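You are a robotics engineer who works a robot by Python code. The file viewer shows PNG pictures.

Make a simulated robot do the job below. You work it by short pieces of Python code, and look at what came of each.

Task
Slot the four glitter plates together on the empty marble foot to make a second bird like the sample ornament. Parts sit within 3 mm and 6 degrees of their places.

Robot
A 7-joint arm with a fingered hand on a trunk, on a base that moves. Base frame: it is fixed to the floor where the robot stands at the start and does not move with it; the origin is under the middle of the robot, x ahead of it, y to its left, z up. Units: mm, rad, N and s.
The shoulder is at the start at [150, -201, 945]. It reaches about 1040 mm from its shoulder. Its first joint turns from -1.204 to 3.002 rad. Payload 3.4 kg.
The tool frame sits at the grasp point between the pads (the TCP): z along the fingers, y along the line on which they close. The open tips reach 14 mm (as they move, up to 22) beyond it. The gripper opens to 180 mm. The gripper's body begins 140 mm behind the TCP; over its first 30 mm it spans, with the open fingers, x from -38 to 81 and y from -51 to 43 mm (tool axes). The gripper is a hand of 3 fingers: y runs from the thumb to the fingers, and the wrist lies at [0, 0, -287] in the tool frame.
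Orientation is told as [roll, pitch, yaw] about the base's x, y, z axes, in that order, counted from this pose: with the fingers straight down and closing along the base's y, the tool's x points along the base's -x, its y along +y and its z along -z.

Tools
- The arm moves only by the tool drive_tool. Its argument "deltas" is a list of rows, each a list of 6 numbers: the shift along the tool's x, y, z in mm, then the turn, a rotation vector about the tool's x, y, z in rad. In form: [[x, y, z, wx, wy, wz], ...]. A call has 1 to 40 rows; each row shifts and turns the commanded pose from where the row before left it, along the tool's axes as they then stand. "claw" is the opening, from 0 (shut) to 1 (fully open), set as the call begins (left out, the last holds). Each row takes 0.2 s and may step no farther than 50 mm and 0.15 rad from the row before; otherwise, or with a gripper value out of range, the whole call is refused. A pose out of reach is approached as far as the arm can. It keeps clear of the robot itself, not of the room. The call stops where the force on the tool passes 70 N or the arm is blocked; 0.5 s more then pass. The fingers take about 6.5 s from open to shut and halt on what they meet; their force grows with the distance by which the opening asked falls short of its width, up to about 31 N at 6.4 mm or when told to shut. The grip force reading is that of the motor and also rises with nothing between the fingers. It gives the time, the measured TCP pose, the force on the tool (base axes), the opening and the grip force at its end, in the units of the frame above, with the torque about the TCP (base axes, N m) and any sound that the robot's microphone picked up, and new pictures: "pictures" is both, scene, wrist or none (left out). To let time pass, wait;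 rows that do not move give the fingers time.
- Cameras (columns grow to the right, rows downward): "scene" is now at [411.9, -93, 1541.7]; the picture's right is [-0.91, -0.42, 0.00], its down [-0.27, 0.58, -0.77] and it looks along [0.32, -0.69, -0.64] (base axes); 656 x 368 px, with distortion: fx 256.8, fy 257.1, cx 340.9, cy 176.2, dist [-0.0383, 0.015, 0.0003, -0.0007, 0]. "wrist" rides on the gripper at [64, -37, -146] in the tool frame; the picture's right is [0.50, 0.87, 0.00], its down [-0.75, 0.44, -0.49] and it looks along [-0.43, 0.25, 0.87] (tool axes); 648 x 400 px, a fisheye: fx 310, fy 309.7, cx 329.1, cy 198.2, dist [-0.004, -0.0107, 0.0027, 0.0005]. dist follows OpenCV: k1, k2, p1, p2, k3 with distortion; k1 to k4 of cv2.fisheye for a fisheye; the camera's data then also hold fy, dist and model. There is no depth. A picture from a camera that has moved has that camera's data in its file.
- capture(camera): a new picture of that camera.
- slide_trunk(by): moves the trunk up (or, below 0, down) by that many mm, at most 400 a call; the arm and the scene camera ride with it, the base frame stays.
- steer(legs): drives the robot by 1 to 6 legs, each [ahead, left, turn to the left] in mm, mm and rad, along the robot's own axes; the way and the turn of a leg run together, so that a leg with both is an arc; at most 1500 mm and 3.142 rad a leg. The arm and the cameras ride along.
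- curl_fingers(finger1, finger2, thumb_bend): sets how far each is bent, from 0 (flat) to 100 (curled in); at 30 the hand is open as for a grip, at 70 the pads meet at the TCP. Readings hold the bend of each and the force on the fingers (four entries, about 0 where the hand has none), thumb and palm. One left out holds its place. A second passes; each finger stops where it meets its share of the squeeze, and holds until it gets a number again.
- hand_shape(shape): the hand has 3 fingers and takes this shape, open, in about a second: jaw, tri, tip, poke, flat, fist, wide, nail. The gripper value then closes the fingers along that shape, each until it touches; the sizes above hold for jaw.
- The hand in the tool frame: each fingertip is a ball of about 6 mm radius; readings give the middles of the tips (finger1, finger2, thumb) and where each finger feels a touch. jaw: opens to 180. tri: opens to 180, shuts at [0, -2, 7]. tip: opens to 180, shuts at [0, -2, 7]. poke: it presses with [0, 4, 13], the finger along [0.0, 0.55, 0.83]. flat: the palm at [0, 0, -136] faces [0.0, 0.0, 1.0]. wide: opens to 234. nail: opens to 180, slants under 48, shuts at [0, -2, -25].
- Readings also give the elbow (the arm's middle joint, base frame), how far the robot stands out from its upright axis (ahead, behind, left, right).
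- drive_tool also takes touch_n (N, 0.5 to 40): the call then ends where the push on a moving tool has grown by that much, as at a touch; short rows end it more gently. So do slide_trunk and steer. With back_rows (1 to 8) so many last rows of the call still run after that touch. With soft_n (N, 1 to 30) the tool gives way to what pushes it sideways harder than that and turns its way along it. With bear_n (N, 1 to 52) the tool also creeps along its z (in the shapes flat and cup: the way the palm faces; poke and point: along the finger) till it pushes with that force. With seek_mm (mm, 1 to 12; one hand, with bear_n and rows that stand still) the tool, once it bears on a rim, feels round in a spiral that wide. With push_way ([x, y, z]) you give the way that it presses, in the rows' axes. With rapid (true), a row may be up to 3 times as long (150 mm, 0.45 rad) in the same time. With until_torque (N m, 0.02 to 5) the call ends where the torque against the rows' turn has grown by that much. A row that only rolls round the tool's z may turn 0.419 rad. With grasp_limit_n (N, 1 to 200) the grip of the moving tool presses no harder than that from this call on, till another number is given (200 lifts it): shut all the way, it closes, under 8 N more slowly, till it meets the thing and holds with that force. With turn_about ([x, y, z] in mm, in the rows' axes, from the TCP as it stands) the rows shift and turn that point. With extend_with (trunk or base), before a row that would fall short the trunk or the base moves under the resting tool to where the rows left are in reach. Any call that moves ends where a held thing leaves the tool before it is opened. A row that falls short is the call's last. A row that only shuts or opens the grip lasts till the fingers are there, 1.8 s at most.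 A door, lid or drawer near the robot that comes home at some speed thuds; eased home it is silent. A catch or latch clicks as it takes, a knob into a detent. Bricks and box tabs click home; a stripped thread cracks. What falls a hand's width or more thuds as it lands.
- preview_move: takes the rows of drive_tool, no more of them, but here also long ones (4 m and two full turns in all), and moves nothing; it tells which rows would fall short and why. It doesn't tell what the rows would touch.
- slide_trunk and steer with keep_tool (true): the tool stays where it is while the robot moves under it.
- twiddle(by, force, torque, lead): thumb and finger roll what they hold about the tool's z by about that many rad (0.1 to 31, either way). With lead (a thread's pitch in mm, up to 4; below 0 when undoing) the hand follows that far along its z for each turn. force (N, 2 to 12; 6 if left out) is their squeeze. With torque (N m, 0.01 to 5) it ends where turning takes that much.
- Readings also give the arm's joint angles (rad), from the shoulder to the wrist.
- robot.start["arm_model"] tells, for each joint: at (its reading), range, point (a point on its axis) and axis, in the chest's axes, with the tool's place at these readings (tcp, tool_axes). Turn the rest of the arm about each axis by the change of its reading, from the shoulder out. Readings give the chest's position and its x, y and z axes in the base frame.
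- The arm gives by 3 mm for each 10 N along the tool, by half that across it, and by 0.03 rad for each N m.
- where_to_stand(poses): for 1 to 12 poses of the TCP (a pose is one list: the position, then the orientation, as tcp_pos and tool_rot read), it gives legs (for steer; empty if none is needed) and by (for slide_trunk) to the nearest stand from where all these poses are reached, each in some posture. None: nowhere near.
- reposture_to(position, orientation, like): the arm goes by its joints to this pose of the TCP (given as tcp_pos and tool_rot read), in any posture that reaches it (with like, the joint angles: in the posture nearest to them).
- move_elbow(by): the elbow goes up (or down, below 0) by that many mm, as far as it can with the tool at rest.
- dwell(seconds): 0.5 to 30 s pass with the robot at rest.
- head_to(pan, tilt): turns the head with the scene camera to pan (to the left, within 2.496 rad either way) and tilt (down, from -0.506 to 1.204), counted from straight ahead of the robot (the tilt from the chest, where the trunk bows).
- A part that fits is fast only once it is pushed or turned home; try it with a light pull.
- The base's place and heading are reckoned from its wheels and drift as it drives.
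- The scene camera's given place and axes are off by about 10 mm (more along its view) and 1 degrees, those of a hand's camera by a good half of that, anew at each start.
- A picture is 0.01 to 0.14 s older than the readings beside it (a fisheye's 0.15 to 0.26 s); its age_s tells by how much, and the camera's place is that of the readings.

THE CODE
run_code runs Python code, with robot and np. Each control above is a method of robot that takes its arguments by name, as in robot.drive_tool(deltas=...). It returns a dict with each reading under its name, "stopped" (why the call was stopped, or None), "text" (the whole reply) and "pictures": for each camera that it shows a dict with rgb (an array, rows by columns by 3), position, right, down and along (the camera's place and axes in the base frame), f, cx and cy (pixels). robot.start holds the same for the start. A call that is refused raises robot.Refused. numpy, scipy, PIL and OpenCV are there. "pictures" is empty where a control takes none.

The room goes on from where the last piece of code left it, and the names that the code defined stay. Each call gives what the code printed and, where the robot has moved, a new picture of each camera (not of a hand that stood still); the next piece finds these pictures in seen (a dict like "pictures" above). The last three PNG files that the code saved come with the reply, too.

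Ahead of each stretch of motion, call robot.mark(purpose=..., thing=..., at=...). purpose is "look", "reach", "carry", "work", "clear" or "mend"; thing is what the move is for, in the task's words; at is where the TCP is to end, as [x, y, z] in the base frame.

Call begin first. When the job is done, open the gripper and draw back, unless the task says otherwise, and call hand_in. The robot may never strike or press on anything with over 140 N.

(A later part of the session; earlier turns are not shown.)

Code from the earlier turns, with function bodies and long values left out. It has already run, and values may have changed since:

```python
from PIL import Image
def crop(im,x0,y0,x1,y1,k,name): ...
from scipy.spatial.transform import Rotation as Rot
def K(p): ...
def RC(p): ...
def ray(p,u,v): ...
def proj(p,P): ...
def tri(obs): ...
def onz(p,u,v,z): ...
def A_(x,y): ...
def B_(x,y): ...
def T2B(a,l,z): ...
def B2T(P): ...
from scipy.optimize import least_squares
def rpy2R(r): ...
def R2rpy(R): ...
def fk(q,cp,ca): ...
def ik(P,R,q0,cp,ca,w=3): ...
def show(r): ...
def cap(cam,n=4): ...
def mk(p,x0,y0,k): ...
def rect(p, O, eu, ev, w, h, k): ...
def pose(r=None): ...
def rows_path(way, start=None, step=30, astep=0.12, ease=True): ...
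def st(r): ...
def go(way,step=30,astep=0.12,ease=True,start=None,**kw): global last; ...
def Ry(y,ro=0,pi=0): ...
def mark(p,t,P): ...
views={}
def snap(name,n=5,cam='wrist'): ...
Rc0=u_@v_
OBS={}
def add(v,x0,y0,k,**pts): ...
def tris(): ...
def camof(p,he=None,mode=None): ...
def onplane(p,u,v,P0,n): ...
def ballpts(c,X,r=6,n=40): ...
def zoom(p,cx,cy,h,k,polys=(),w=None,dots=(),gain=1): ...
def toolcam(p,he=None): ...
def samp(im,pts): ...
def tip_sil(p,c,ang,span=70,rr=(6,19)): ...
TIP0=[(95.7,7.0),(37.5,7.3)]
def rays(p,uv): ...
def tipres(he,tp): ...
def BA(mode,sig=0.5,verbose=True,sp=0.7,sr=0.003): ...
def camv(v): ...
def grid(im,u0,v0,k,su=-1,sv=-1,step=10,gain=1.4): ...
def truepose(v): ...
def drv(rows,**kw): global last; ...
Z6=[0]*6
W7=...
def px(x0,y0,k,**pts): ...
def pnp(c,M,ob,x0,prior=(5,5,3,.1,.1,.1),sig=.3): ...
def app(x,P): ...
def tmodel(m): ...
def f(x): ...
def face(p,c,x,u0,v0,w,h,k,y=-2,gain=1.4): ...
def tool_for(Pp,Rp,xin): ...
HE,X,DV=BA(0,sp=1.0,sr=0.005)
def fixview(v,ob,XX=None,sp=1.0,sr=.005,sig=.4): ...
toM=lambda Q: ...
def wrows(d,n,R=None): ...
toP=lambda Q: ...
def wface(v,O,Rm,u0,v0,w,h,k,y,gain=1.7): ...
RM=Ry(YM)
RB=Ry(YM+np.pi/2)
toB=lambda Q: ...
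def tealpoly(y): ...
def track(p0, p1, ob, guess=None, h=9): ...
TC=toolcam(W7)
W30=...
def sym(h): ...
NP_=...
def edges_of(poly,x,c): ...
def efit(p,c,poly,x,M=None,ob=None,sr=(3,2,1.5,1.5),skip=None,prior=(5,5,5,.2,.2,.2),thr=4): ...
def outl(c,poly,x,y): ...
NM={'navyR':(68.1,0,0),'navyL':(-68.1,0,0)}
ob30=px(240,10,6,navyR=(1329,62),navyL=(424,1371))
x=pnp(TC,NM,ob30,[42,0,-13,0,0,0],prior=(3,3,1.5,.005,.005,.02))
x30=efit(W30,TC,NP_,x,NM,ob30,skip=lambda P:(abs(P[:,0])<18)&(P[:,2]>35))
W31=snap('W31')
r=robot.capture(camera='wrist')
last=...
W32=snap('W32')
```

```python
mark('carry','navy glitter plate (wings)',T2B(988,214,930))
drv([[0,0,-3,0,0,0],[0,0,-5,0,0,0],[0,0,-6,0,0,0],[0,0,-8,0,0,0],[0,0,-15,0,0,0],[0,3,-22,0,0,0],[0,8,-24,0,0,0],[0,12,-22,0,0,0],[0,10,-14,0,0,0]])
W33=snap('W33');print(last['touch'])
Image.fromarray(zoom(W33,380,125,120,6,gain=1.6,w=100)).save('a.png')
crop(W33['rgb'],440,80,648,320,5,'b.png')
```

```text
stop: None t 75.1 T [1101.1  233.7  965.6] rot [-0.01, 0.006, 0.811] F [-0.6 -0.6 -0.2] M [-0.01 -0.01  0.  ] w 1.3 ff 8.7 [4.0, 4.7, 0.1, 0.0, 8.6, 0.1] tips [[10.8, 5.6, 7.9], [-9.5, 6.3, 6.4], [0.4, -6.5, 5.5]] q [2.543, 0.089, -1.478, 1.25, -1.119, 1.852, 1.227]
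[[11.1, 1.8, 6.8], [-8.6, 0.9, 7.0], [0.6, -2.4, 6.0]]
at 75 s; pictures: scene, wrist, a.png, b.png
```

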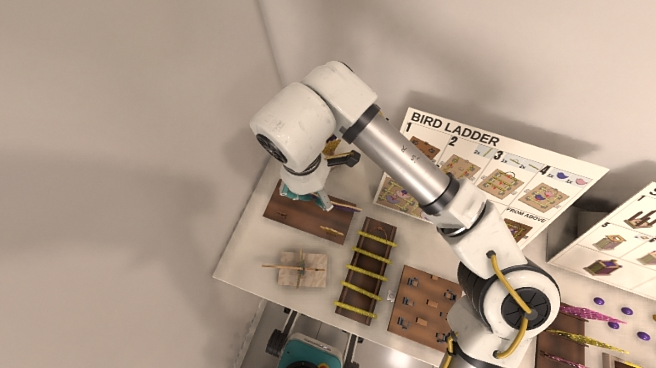

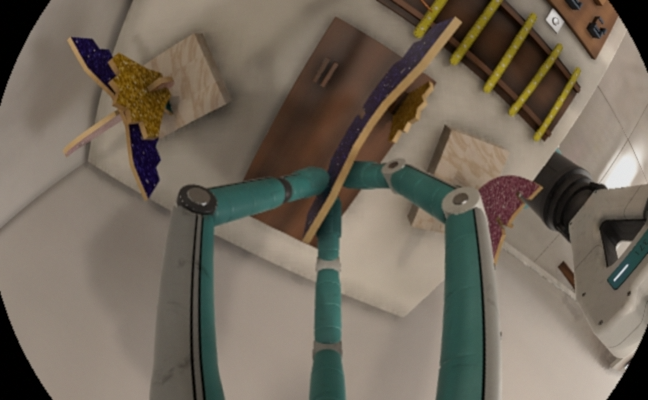

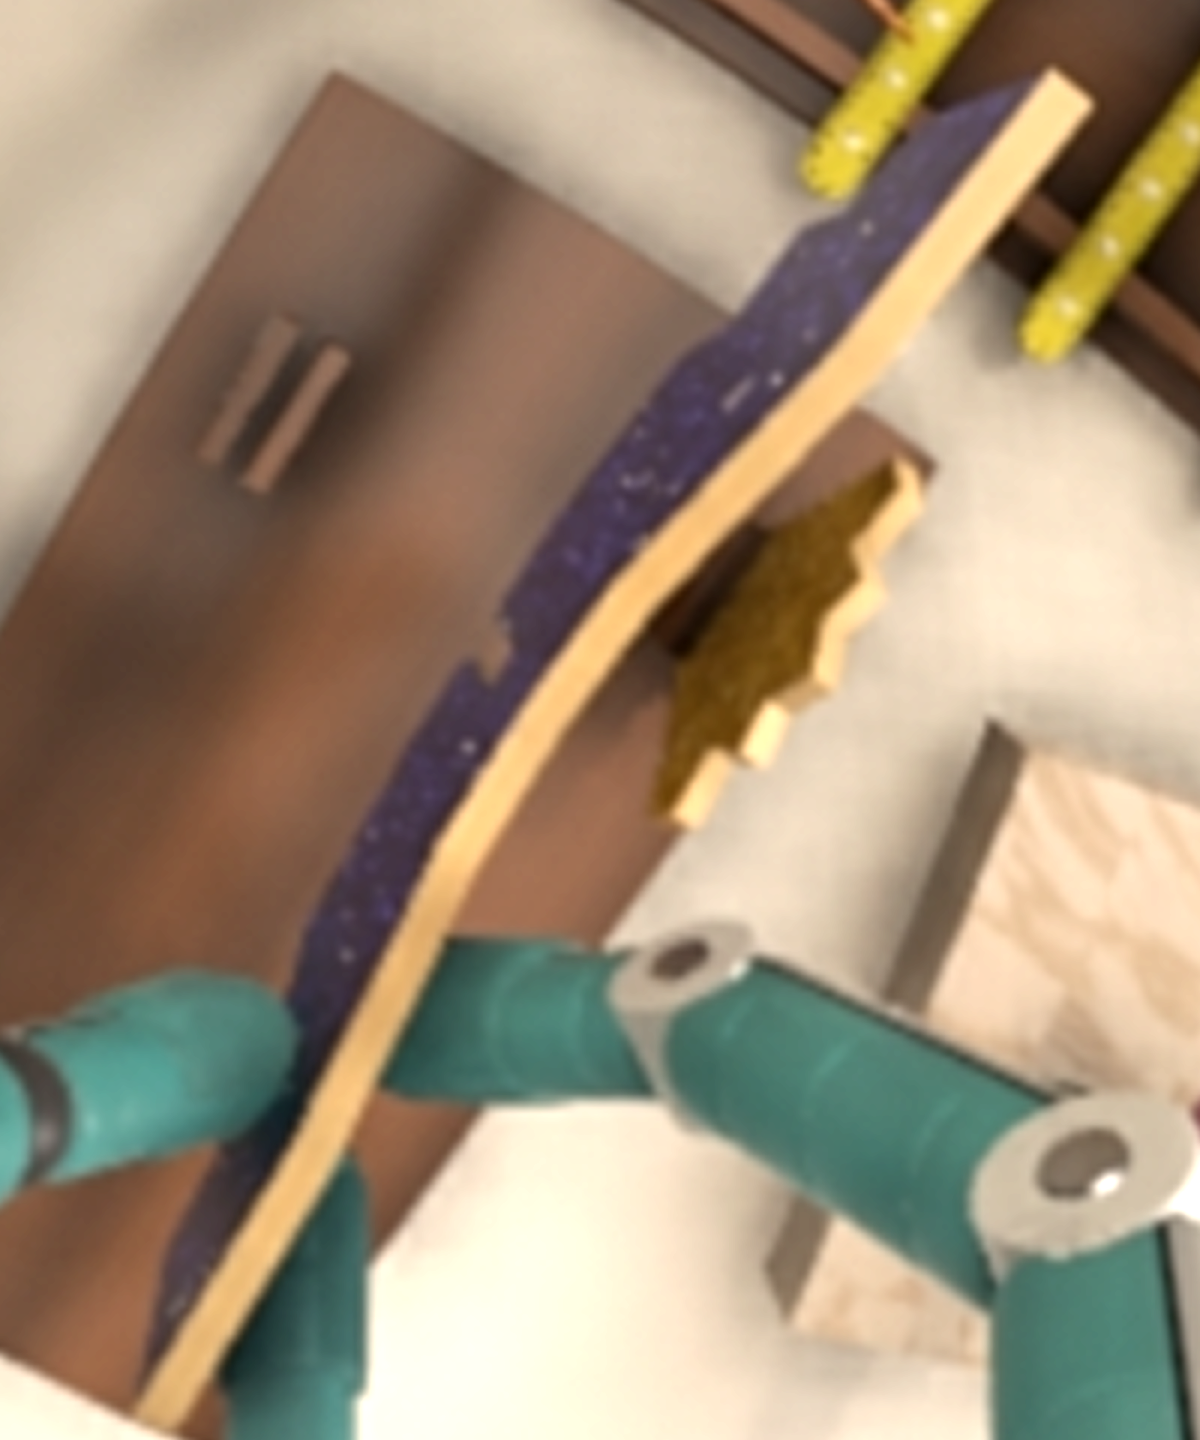

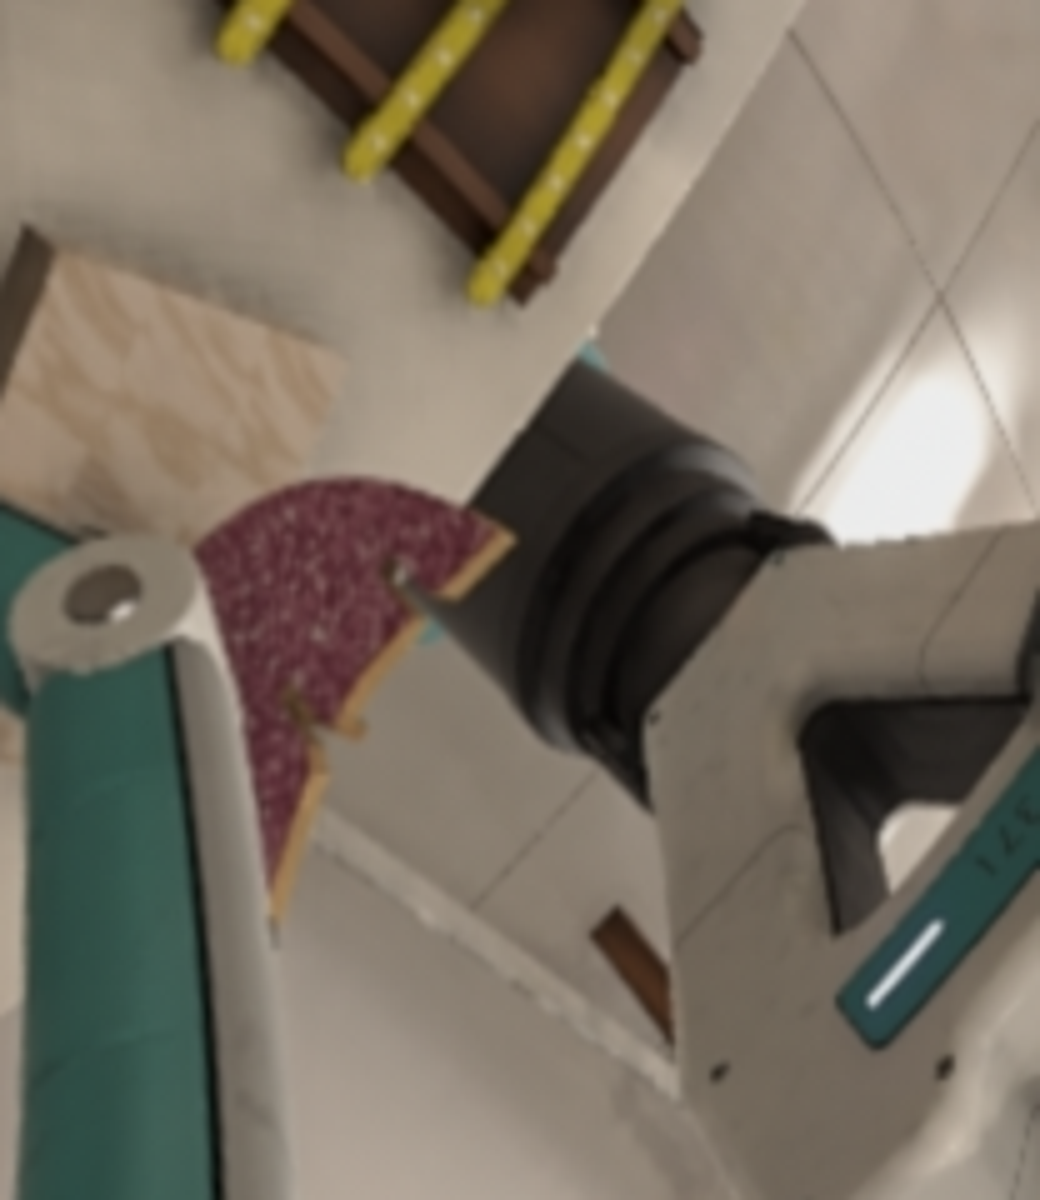

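```python
def efit(p,c,poly,x,M=None,ob=None,sr=(3,2,1.5,1.5),skip=None,prior=(5,5,5,.2,.2,.2),thr=4):
    x0=np.array(x,float);x=x0.copy();im=(p['rgb']/255.)**2.0*255
    for s_ in sr:
        Pm=[];Tm=[]
        for a,b in edges_of(poly,x,c):
            L=np.linalg.norm(np.diff(proj(c,app(x,[a,b])),axis=0))
            if L<5:continue
            for t in np.arange(2,L-1.9,2)/L:Pm.append(a+(b-a)*t);Tm.append((b-a)/np.linalg.norm(b-a))
        Pm=np.array(Pm);Tm=np.array(Tm);uv=proj(c,app(x,Pm));tv=proj(c,app(x,Pm+.3*Tm))-uv;nv=np.c_[tv[:,1],-tv[:,0]];nv/=np.linalg.norm(nv,axis=1)[:,None]
        ts=np.arange(-s_-.5,s_+.51,.1);S=uv[:,None]+ts[None,:,None]*nv[:,None];v=samp(im,S);g=np.linalg.norm(v[:,10:]-v[:,:-10],axis=2);k=g.argmax(1)
        v0=samp(p['rgb'],S)
        ok=(k>0)&(k<g.shape[1]-1)&(g.max(1)>thr)&((v0[...,1]-v0[...,0]).max(1)<12)
        if skip:ok&=~skip(Pm)
        tg=uv+ts[k+5][:,None]*nv;Pm,tg,nv=Pm[ok],tg[ok],nv[ok]
        def f(y):
            r=np.r_[((proj(c,app(y,Pm))-tg)*nv).sum(1)/.5,(y-x0)/prior]
            if ob:r=np.r_[r,(proj(c,app(y,[M[n] for n in ob]))-np.array(list(ob.values()))).ravel()/.3]
            return r
        o=least_squares(f,x,x_scale='jac',loss='soft_l1');x=o.x
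    print('efit',x,'n',len(Pm),'rms px',(o.fun[:len(Pm)]*.5).std().round(2),'sd',np.sqrt(np.diag(np.linalg.inv(o.jac.T@o.jac))));return x
NM['nsT']=(0,-2,41.5)
ob33=px(280,5,6,navyR=(1075,84),navyL=(152,1425),nsT=(502,668))
x33=efit(W33,TC,NP_,pnp(TC,NM,ob33,x30),NM,ob33)
Image.fromarray(np.vstack([face(W33,TC,x33,-80,-10,160,80,6,gain=1.8)])).save('b.png')
add('W33',440,80,5,mFR=(55,245),mNR=(347,355),btail=(511,533),btsA=(452,595),btsB=(420,625),bwsA=(343,728),bwsB=(319,772))
add('W33',280,5,6,mFL=(790,1327),rackFR=(937,466),y5=(681,820),y4=(752,757),y3=(822,683),y2=(875,590))
HE,X,DV2=BA(0,sp=1.0,sr=0.006,verbose=False);DV.update(DV2);TC=toolcam(W7)
for n in('btail','btsA','btsB','bwsA','bwsB'):print(n,B2T(X[n]).round(1),toB(X[n]).round(1),tri([(camv(v),*uv) for v,uv in OBS[n].items()])[1])
WS=(X['bwsA']+X['bwsB'])/2
P1,R1=tool_for(WS+[0,0,58.5+10],RM,x33);print(B2T(P1),R2rpy(R1))
way=[(T2B(1055,222,992),Ry(0.25)),(P1+T2B(10,2,18),R1),(P1,R1)]
print(robot.preview_move(deltas=rows_path(way))['text'])
```

```text
pose [ 43.833   1.115 -15.31   -0.006  -0.055   0.02 ] sd [0.897 0.195 0.544 0.005 0.027 0.008] res [-0.  0. -0.  0.  0. -0.]
efit [ 42.54    0.721 -16.355   0.002  -0.013   0.007] n 347 rms px 0.22 sd [0.231 0.076 0.255 0.001 0.006 0.002]
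mode 0 cost 173.2 he [ 3.835 -3.462 -5.262] [  1.08   11.604 -11.414] sd [0.67  0.552 1.307 2.705 2.341 1.287] tips [-0.151 -0.228  0.04   1.001 -0.111  0.487  0.398]
  W1 [-0.6  0.1  0.2] [-1.   0.3  4.1] rms 0.52
  W2 [-0.6  0.3 -0.6] [-2.4 -0.9  1.9] rms 0.46
  W3 [-0.2 -0.2 -1.7] [ 2.   7.8 -5.3] rms 0.43
  W4 [-1.8 -1.5  0.4] [ -3.1   1.5 -17.8] rms 0.36
  W5 [-0.4 -0.6  1.8] [-0.2 -0.3 -1.4] rms 0.33
  W6 [0.4 1.2 0.7] [1.1 1.1 0.8] rms 0.32
  W7 [ 1.2  1.  -1.8] [-2.   0.2 -0.7] rms 0.17
  W9 [0.  0.8 0.1] [ 2.8 -1.8 -1.5] rms 0.27
  W10 [ 0.5 -0.5  0.9] [-4.2  2.3  2. ] rms 0.36
  W14 [ 0.3 -1.  -0.7] [-13.1   4.1   3.4] rms 0.39
  W15 [-2.4 -0.6  0.2] [-3.4  1.7 -6.3] rms 0.35
  W16 [0.7 0.5 1.5] [3.8 1.2 0.8] rms 0.23
  W19 [ 0.   0.7 -0.2] [-1.3 -4.7 -1.5] rms 0.15
  W28 [ 1.5 -1.1 -0.8] [5.7 0.5 2.6] rms 0.57
  W29 [-1.9 -1.   2.7] [ 3.3  8.1 -0.2] rms 0.4
  W33 [ 4.2  0.2 -8. ] [4.  0.  0.3] rms 0.51
btail [961.2 155.4 929.7] [ 62.3   0.9 -48.4] [0.2, 0.3, 0.5]
btsA [957.3 169.3 924.7] [ 47.8   0.5 -43.4] [0.1, 0.3, 0.3]
btsB [956.4 175.7 922.6] [ 41.5  -0.5 -41.3] [0.4, 0.7, 0.3]
bwsA [949.1 198.4 917.9] [ 17.5  -0.3 -36.6] [0.2, 0.1, 0.1]
bwsB [946.2 206.8 917.5] [  8.7  -0.  -36.2] [0.2, 0.5, 0.3]
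[988.195 214.803 969.306] [ 0.002  0.013 -0.469]
every row is in reach
fingertips at the last pose, as now bent (base frame): [[848.0, -528.0, 961.0], [867.0, -538.0, 961.0], [852.0, -544.0, 962.0]]
at 75 s; pictures: scene, wrist, b.png
```

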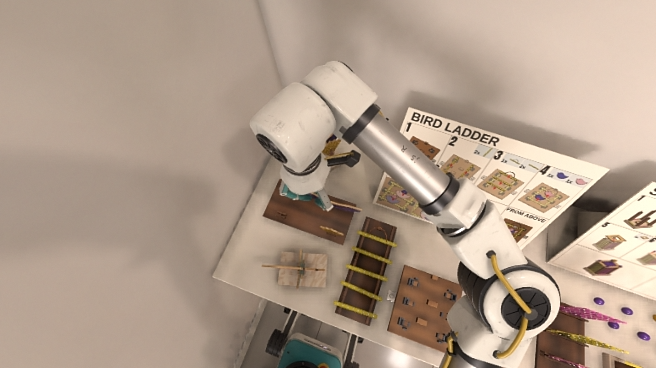

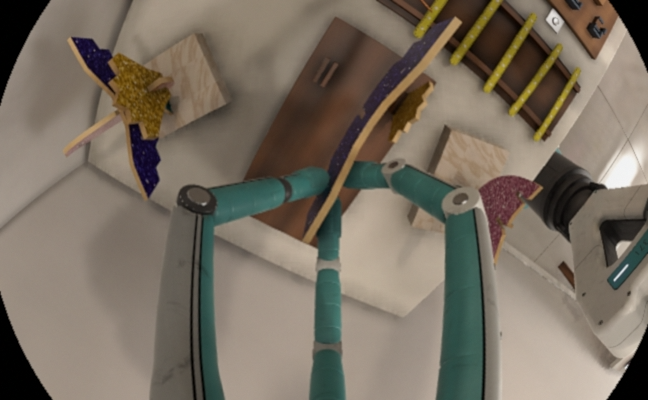

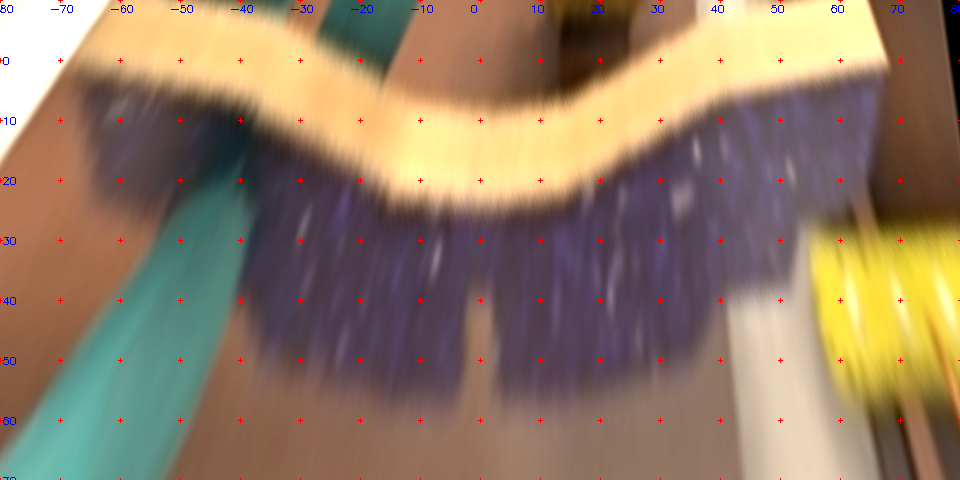

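```python
for v in('W28','W29','W30','W32','W33'):
    P,R=views[v]['tcp'];print(v,R.T@(views[v]['position']-P),Rot.from_matrix(R.T@RC(views[v])@Rc0.T).as_rotvec())
c0=camof(W33);c1=camv('W33')
for n in OBS:
    if 'W33' in OBS[n] and n in X:print(n,(proj(c0,X[n])[0]-OBS[n]['W33']).round(1),(proj(c1,X[n])[0]-OBS[n]['W33']).round(1))
W33b=cap('wrist');print(np.abs(W33b['rgb'].astype(float)-W33['rgb']).mean(),W33b['position']-W33['position'])
ns=['sm1','sm2','swL','sbeak','rackFR','rackFL','mFR','mNR','mFL','y3','btail']
Image.fromarray(zoom(W33,310,150,140,3,w=260,dots=proj(c0,[X[n] for n in ns]),gain=1.3)).save('a.png')
```

```text
W28 [  64.616  -36.763 -145.802] [ 0.002 -0.002  0.   ]
W29 [  65.674  -34.546 -145.566] [0.002 0.001 0.002]
W30 [  64.121  -35.147 -144.959] [0.001 0.003 0.002]
W32 [  64.399  -36.208 -145.892] [ 0. -0.  0.]
W33 [  64.208  -35.557 -145.669] [-0.001  0.     0.003]
rackFR [-5.7 -3. ] [ 0.5 -0.2]
mNR [-5.5 -3.5] [0.6 0.6]
mFR [-5.3 -2.6] [0.8 1.3]
mFL [-5.4 -4.8] [-0.9 -0.1]
y2 [-7.7 -4.7] [-0.6 -0.5]
y3 [-6.9 -4.9] [ 0.  -0.3]
y4 [-6.8 -4.3] [-0.4  0.4]
y5 [-5.8 -4.5] [0.1 0.2]
btail [-9.1 -7.2] [-0.7 -0.1]
btsA [-8.4 -6.8] [-0.5  0.2]
btsB [-7.4 -7.6] [ 0.4 -0.6]
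bwsA [-6.9 -6.9] [ 0.1 -0. ]
bwsB [-6.7 -7.5] [ 0.2 -0.6]
1.3518055555555555 [0. 0. 0.]
at 75 s; pictures: a.png
```

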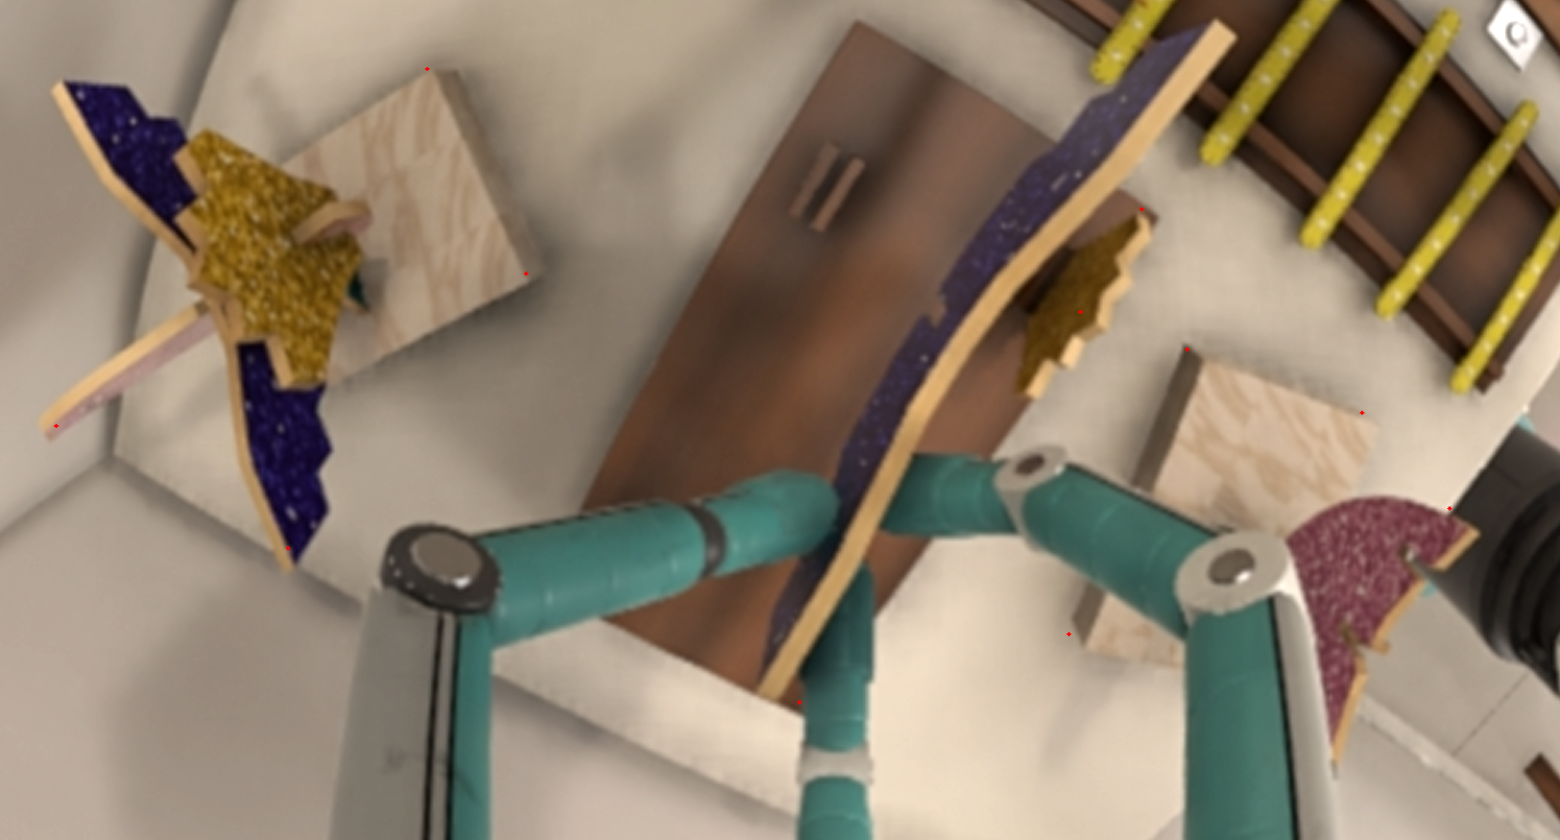

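```python
def go(way,step=30,astep=0.12,ease=True,start=None,settle=2,**kw):
    global last
    last=robot.drive_tool(deltas=rows_path(way,start,step,astep,ease)+[[0.]*6]*settle,**kw);st(last);return last
go(way,step=20,astep=.11)
W34=snap('W34')
Image.fromarray(zoom(W34,365,135,130,6,gain=1.5,w=115)).save('a.png')
```

```text
stop: None t 78.7 T [987.5 214.9 968. ] rot [0.007, 0.012, -0.472] F [-0.6 -0.9 -1.2] M [0.01 0.01 0.01] w 1.3 ff 8.9 [3.9, 4.7, 0.1, 0.1, 8.6, 0.1] tips [[10.8, 5.6, 7.9], [-9.2, 6.2, 6.3], [0.4, -6.5, 5.5]] q [2.745, 0.199, -1.593, 1.599, -0.848, 1.667, 2.69]
at 79 s; pictures: scene, wrist, a.png
```

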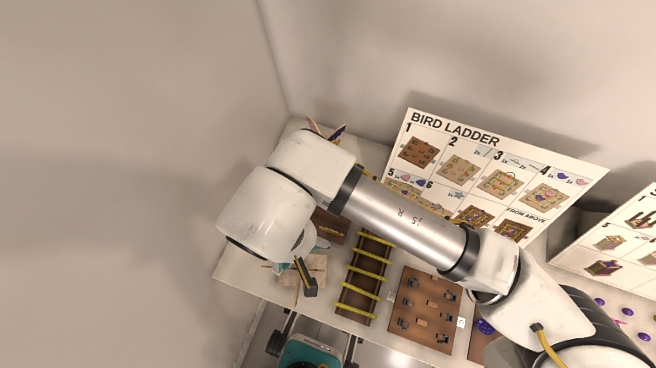

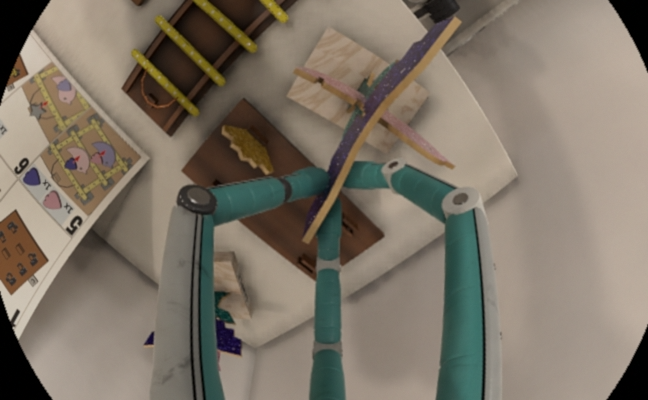

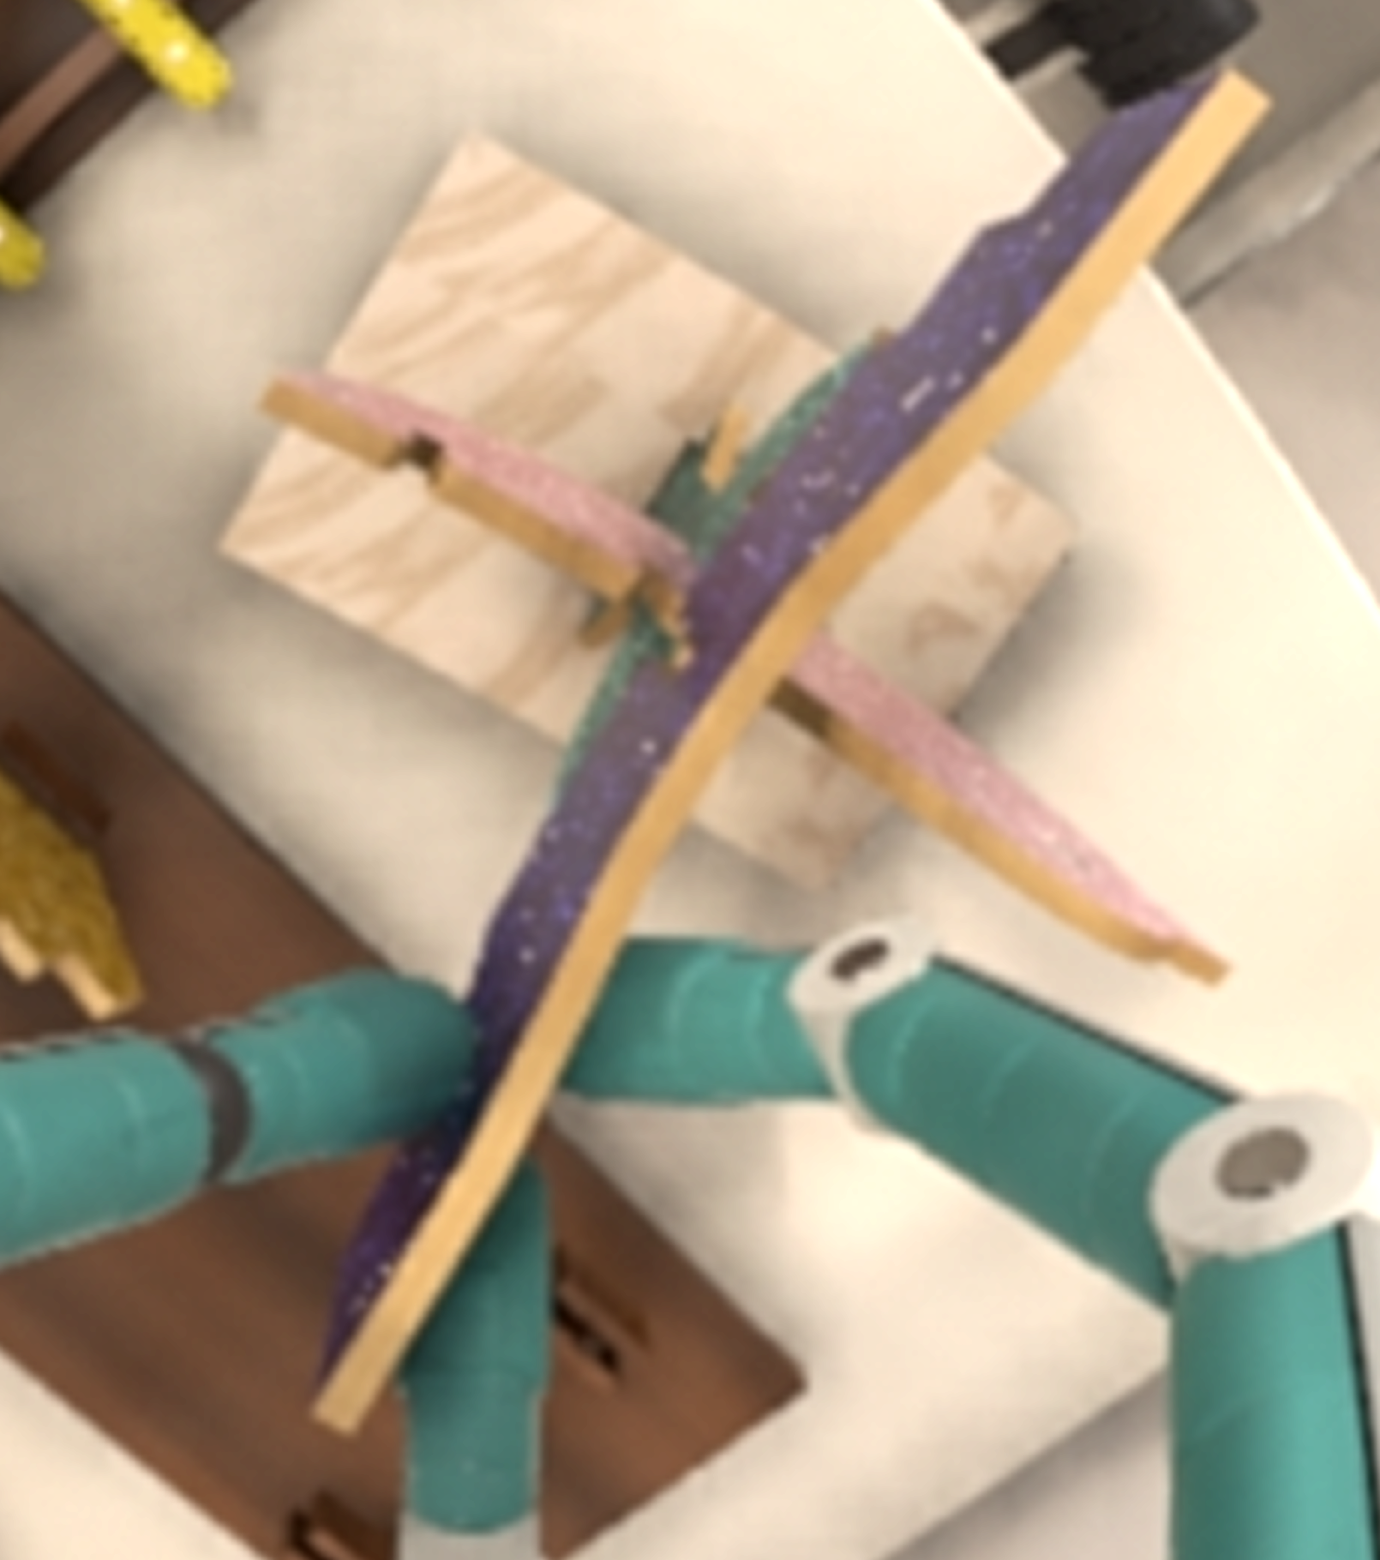

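```python
add('W34',250,5,6,btail=(270,388),btsA=(397,456),btsB=(440,477),bwsA=(630,589),bbeak=(1226,975),mNR=(468,124),mFR=(216,546),mNL=(1079,527),mFL=(820,895),rackFL=(806,1386))
LAG={'W2':2.5,'W3':2.5,'W4':3,'W5':2.5,'W6':2,'W10':2.5,'W15':2.5,'W16':2.5,'W19':5,'W29':2.5,'W33':10,'W14':1.5}
def BA(mode=0,sig=0.45,verbose=False,sp=0.9,sr=0.004):
    names=[n for n,o in OBS.items() if len(o)>1];vs=[v for v in views if any(v in OBS[n] for n in names)];nt=1+2*len(TIP0)
    X0=np.array([X[n] if n in X else tri([(camv(v),*uv) for v,uv in OBS[n].items()])[0] for n in names])
    idx={v:[i for i,n in enumerate(names) if v in OBS[n]] for v in vs};uvs={v:np.array([OBS[names[i]][v] for i in idx[v]]) for v in vs}
    SG=np.array([[sp*LAG.get(v,1)]*3+[sr,sr,sr*min(LAG.get(v,1),3)] for v in vs])
    def parts(x):
        D=x[6+nt:6+nt+6*len(vs)].reshape(-1,6);X=x[6+nt+6*len(vs):].reshape(-1,3);res={}
        for v,d in zip(vs,D):
            c=camof(views[v],x[:6],mode);dR=Rot.from_rotvec(d[3:]).as_matrix();P=views[v]['tcp'][0]
            c['position']=P+dR@(c['position']-P)+d[:3];c['right'],c['down'],c['along']=(dR@RC(c)).T
            res[v]=proj(c,X[idx[v]])-uvs[v]
        return D,X,res
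    def f(x):
        D,X,res=parts(x)
        return np.r_[np.concatenate([res[v].ravel() for v in vs])/sig,tipres(x[:6],x[6:6+nt]),x[:3]/5,x[3:6]/0.012,(D/SG).ravel()]
    o=least_squares(f,np.r_[HE,np.zeros(nt),np.ravel([DV.get(v,np.zeros(6)) for v in vs]),X0.ravel()],loss='soft_l1',f_scale=1.5,x_scale='jac')
    D,XX,res=parts(o.x)
    print('cost',round(o.cost,1),'he',o.x[:3],o.x[3:6]*1000)
    for v,d in list(zip(vs,D))[0 if verbose else -3:]:print(' ',v,B2T(d[:3]).round(1),(B2T(d[3:])*1e3).round(1),'rms',res[v].std().round(2))
    return o.x[:6],dict(zip(names,XX)),dict(zip(vs,D))
for n in('mtL','mtR','mpL'):OBS[n].pop('W28',None)   # the stand has play, so it may have leant since
HE,X,DV2=BA(verbose=True);DV.update(DV2);TC=toolcam(W7)
FK_=(X['mtL']+X['mtR']+X['mpL']+X['mpR'])/4;FK_[2]=(X['mpL'][2]+X['mpR'][2])/2
for n in('btail','btsA','btsB','bwsA','bwsB','bbeak','mFR','mNR','mNL','mFL'):print(n,B2T(X[n]).round(1),toB(X[n]).round(1),tri([(camv(v),*uv) for v,uv in OBS[n].items()])[1])
print('navy span',np.linalg.norm(X['navyL']-X['navyR']),'body',np.linalg.norm(X['tail']-X['beak']),np.linalg.norm(X['btail']-X['bbeak']))
ob34=px(250,5,6,navyR=(1252,84),navyL=(331,1427))
x34=efit(W34,TC,NP_,x33,NM,ob34)
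P,R=truepose('W34');Rp=R@Rot.from_rotvec(x34[3:]).as_matrix()
print('rot',Rot.from_matrix(RM.T@Rp).as_rotvec(),'mouth',toB(P+R@app(x34,[0,0,58])))
```

```text
cost 157.2 he [ 4.079 -3.368 -5.185] [  1.619  10.138 -11.513]
  W1 [-0.7  0.2 -0.1] [-0.3  1.2  3.6] rms 0.52
  W2 [-0.7  0.2 -1.2] [-0.6 -1.3  1.2] rms 0.46
  W3 [-0.7 -0.6 -2. ] [ 2.7  6.1 -6.2] rms 0.44
  W4 [-2.5 -2.3  0.6] [ -1.6   0.1 -18.2] rms 0.36
  W5 [-1.  -1.2  2.2] [ 1.  -1.6 -1.8] rms 0.33
  W6 [-0.2  0.7  1.2] [ 1.6 -0.   0.7] rms 0.31
  W7 [ 0.6  0.4 -1.4] [-0.9 -0.5 -1.2] rms 0.17
  W9 [-0.2  0.3  0.4] [ 1.1 -0.3 -1.6] rms 0.3
  W10 [ 0.6 -0.7  0.7] [-2.4  2.2  1.4] rms 0.38
  W14 [ 0.5 -1.6 -1.3] [-4.3 -0.3  5.3] rms 0.26
  W15 [-2.8 -1.4  0.3] [-0.1  2.  -4.6] rms 0.3
  W16 [ 0.5 -0.1  2.2] [1.4 0.4 2.4] rms 0.22
  W19 [ 0.1 -0.2 -0.1] [ 1.2 -3.6 -0.9] rms 0.24
  W28 [ 1.1 -0.5 -0.5] [ 3.1 -1.9  2. ] rms 0.2
  W29 [-2.6 -1.1  3. ] [-0.5  2.8 -3.4] rms 0.42
  W33 [ 4.2  0.2 -8.7] [-0.4  2.9 -4.1] rms 0.44
  W34 [0.5 1.  0.9] [ 0.7 -1.7 -0.6] rms 0.39
btail [960.5 155.9 929.4] [ 61.1   1.3 -47.3] [0.3, 0.2, 0.5, 0.2]
btsA [956.5 169.9 924.3] [ 46.4   1.  -42.2] [0.2, 0.2, 0.5, 0.5]
btsB [955.2 176.  921.6] [ 40.3   0.4 -39.5] [0.6, 0.3, 0.6, 0.9]
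bwsA [948.3 199.  917.3] [ 16.2   0.2 -35.2] [0.3, 0.3, 0.2, 0.0]
bwsB [945.2 207.5 916.7] [  7.2   0.6 -34.7] [0.0, 0.2, 0.2]
bbeak [920.1 294.5 902.5] [-83.4  -1.2 -20.4] [0.2, 0.2]
mFR [998.9 169.1 818.9] [ 59.8 -39.3  63.1] [1.4, 1.3, 0.4, 0.2, 0.2, 0.2, 0.5, 0.7, 0.1, 1.0, 0.1, 1.4, 0.4]
mNR [922.7 145.1 817.8] [60.1 40.7 64.2] [0.1, 0.3, 0.7, 1.1, 0.8, 0.2, 0.2, 0.4, 1.1, 0.4, 0.2]
mNL [887.4 259.6 817.6] [-59.7  40.4  64.4] [0.4, 0.1, 0.8, 0.8, 0.4, 0.5, 0.8]
mFL [963.9 283.4 818. ] [-59.8 -39.8  64.1] [0.3, 0.9, 0.3, 0.3, 0.1, 0.4, 0.5, 0.3, 0.1, 0.6, 0.1]
navy span 135.903541415217 body 147.92799194490664 146.92023566156985
efit [ 42.131   0.414 -17.114  -0.001   0.003   0.001] n 324 rms px 0.33 sd [0.258 0.084 0.281 0.001 0.007 0.002]
rot [-0.009  0.013 -0.002] mouth [ 11.167   0.017 -46.39 ]
at 79 s; pictures: none, as the robot has not moved
```

```python
RBd=RB@Rot.from_rotvec([0,0.018,0.015]).as_matrix();RW=RBd@RB.T@RM
WS=FK_+RB@[12.6,0.3,-35.2]
P1,R1=tool_for(WS+RW@[0,0,-58-2.5],RW,x34)
go([(P1,R1)],start=truepose('W34'),step=4,astep=.05)
W35=snap('W35')
sc34={n:OBS[n]['W34'] for n in('btail','btsA','btsB','bbeak','mNR','mFR','mNL','mFL')}
DV['W35']=DV['W34'].copy();sc35=track(W34,W35,sc34,{n:proj(camv('W35'),X[n])[0] for n in sc34},h=6)
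ob35=track(W34,W35,ob34,h=6);fixview('W35',sc35);x35=efit(W35,TC,NP_,x34,NM,ob35)
P,R=truepose('W35');Rp=R@Rot.from_rotvec(x35[3:]).as_matrix()
print('rot',Rot.from_matrix(RW.T@Rp).as_rotvec(),'mouth',RW.T@(P+R@app(x35,[0,0,58])-WS),RW.T@(P+R@app(x34,[0,0,58])-WS))
q=camv('W35')
def bodypoly(y):return WS+np.array([[49,y,-13],[34.5,y,-6.8],[33.3,y,-3.5],[33.3,y,9],[28.7,y,9],[28.7,y,-1.5],[27.7,y,-4],[15,y,-1],[3.5,y,0],[2.3,y,3],[2.3,y,16.5],[-2.3,y,16.5],[-2.3,y,2],[-4,y,-1.5]])@RBd.T
Image.fromarray(np.hstack([zoom(W35,345,100,35,11,gain=1.4),zoom(W35,345,100,35,11,[proj(q,bodypoly(-2)),proj(q,bodypoly(2)),outl(TC,NP_,x35,-2)],gain=1.4)])).save('a.png')
```

```text
stop: None t 80.4 T [987.8 216.5 959.7] rot [-0.022, 0.001, -0.489] F [ 0.3 -0.1 -0.5] M [-0.02 -0.04  0.02] w 1.3 ff 8.4 [3.8, 4.7, 0.0, 0.0, 8.6, 0.0] tips [[10.8, 5.6, 7.9], [-9.2, 6.2, 6.3], [0.4, -6.5, 5.5]] q [2.754, 0.187, -1.607, 1.609, -0.86, 1.665, 2.716]
btail [-0.25  5.5 ] 0.91; btsA [1.5  5.75] 0.98; btsB [0.25 4.25] 0.98; bbeak [0.25 4.5 ] 0.99; mNR [0.25 3.  ] 0.95; mFR [0.   3.25] 0.99; mNL [-0.75  6.25] 0.91; mFL [ 5.5  -5.75] 0.73; 
navyR [0.25 0.5 ] 0.88; navyL [0. 0.] 1.0; 
W35 [-1.748 -1.983  1.868] [  3.205 -13.342  -7.685] [ 0.8  0.2 -0.9 -0.4  0.3  0.9  0.1 -1.9  0.5 -0.6  1.5 -0.9  1.7 -4.6 -4.2  7.2]
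efit [ 42.118   0.523 -16.744  -0.002  -0.003   0.003] n 339 rms px 0.25 sd [0.27  0.087 0.299 0.001 0.007 0.002]
rot [ 0.003 -0.015  0.009] mouth [ 0.694  0.521 -2.524] [ 1.032  0.372 -2.89 ]
at 80 s; pictures: scene, wrist, a.png
```

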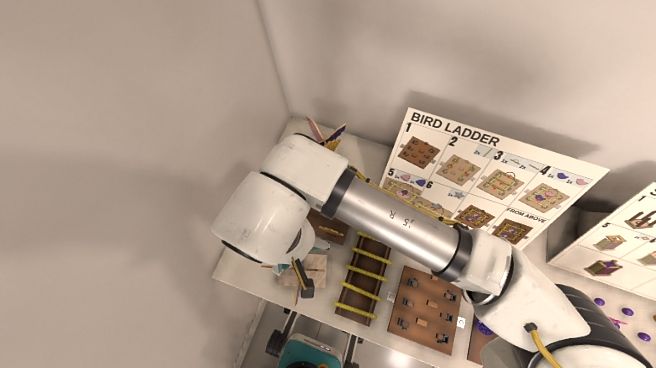

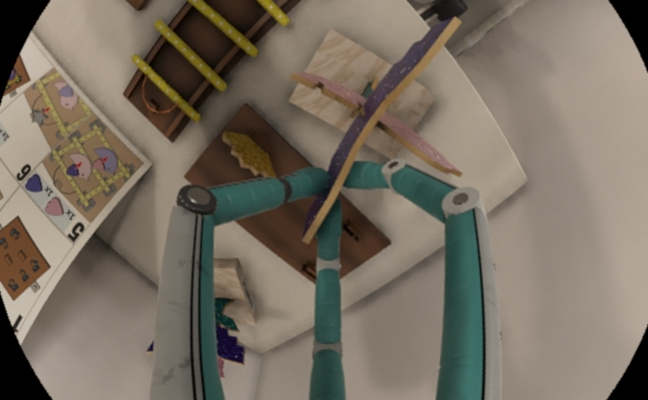

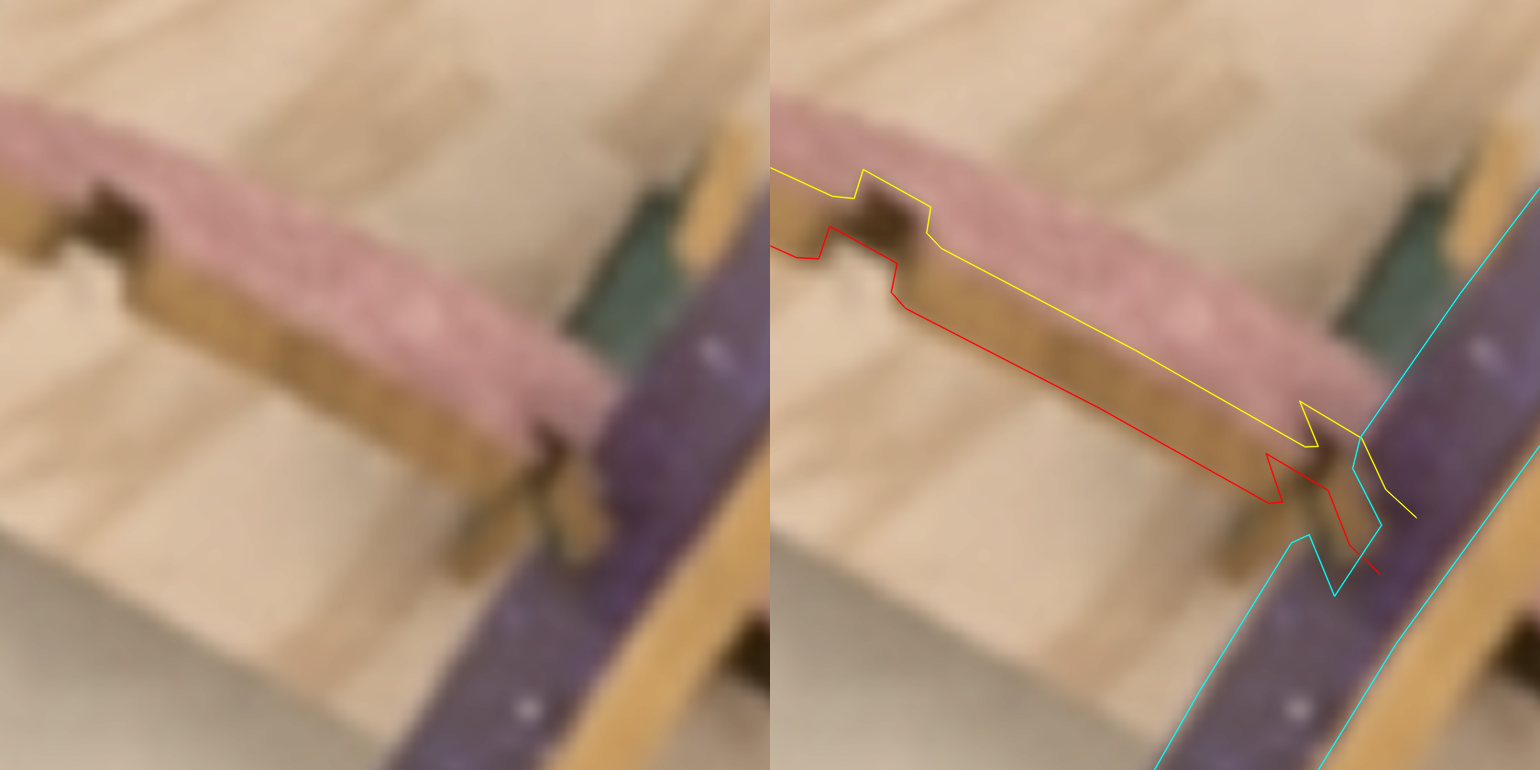

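```python
sc34b={n:sc34[n] for n in sc34 if n not in('mFL','mNL')}
sc35=track(W34,W35,sc34b,{n:proj(camv('W35'),X[n])[0] for n in sc34b},h=6);fixview('W35',sc35,sp=1.5)
P,R=truepose('W35');e=RW.T@(P+R@app(x35,[0,0,58])-WS);print(e,Rot.from_matrix(RW.T@R@Rot.from_rotvec(x35[3:]).as_matrix()).as_rotvec())
if abs(e[0])<2 and abs(e[1])<1.5:
    mark('work','navy glitter plate (wings)',pose()[0]+[0,0,-36])
    dn=RW[:,2]
    drv(wrows(RW@[-e[0],-e[1],.5],1)+wrows(dn*7.5,5)+wrows(dn*24,8)+wrows(dn*7.5,5)+[Z6]*2,touch_n=2.5)
    W36=snap('W36');print(last['touch'],last.get('mean force'))
    Image.fromarray(zoom(W36,375,135,130,6,gain=1.5,w=120)).save('a.png')
```

```text
btail [-0.75  0.  ] 0.91; btsA [1.  0.5] 0.98; btsB [-0.25 -0.75] 0.98; bbeak [0. 2.] 0.99; mNR [-0.5   0.75] 0.95; mFR [-1.5   0.75] 0.99; 
W35 [-1.339 -1.564 -0.763] [ 2.126 -0.869  0.371] [ 0.6 -0.4 -1.  -0.5  0.3  0.9  0.  -0.1  0.  -0.1  0.1  0.2]
[ 0.691  0.611 -0.405] [ 0.    -0.003  0.001]
stop: None t 84.8 T [989.7 212.9 921. ] rot [-0.022, 0.003, -0.489] F [ 0.3 -0.4  0.9] M [ 0.04  0.02 -0.01] w 1.3 ff 8.4 [3.9, 4.7, 0.0, 0.0, 8.8, 0.0] tips [[9.4, 5.4, 6.6], [-9.7, 6.1, 6.5], [0.4, -6.5, 5.5]] q [2.709, 0.197, -1.634, 1.688, -0.906, 1.595, 2.749]
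[[10.3, 2.1, 6.7], [-9.7, 1.6, 7.0], [0.5, -1.2, 6.2]] [0.34, 0.23, 0.68]
at 85 s; pictures: scene, wrist, a.png
```

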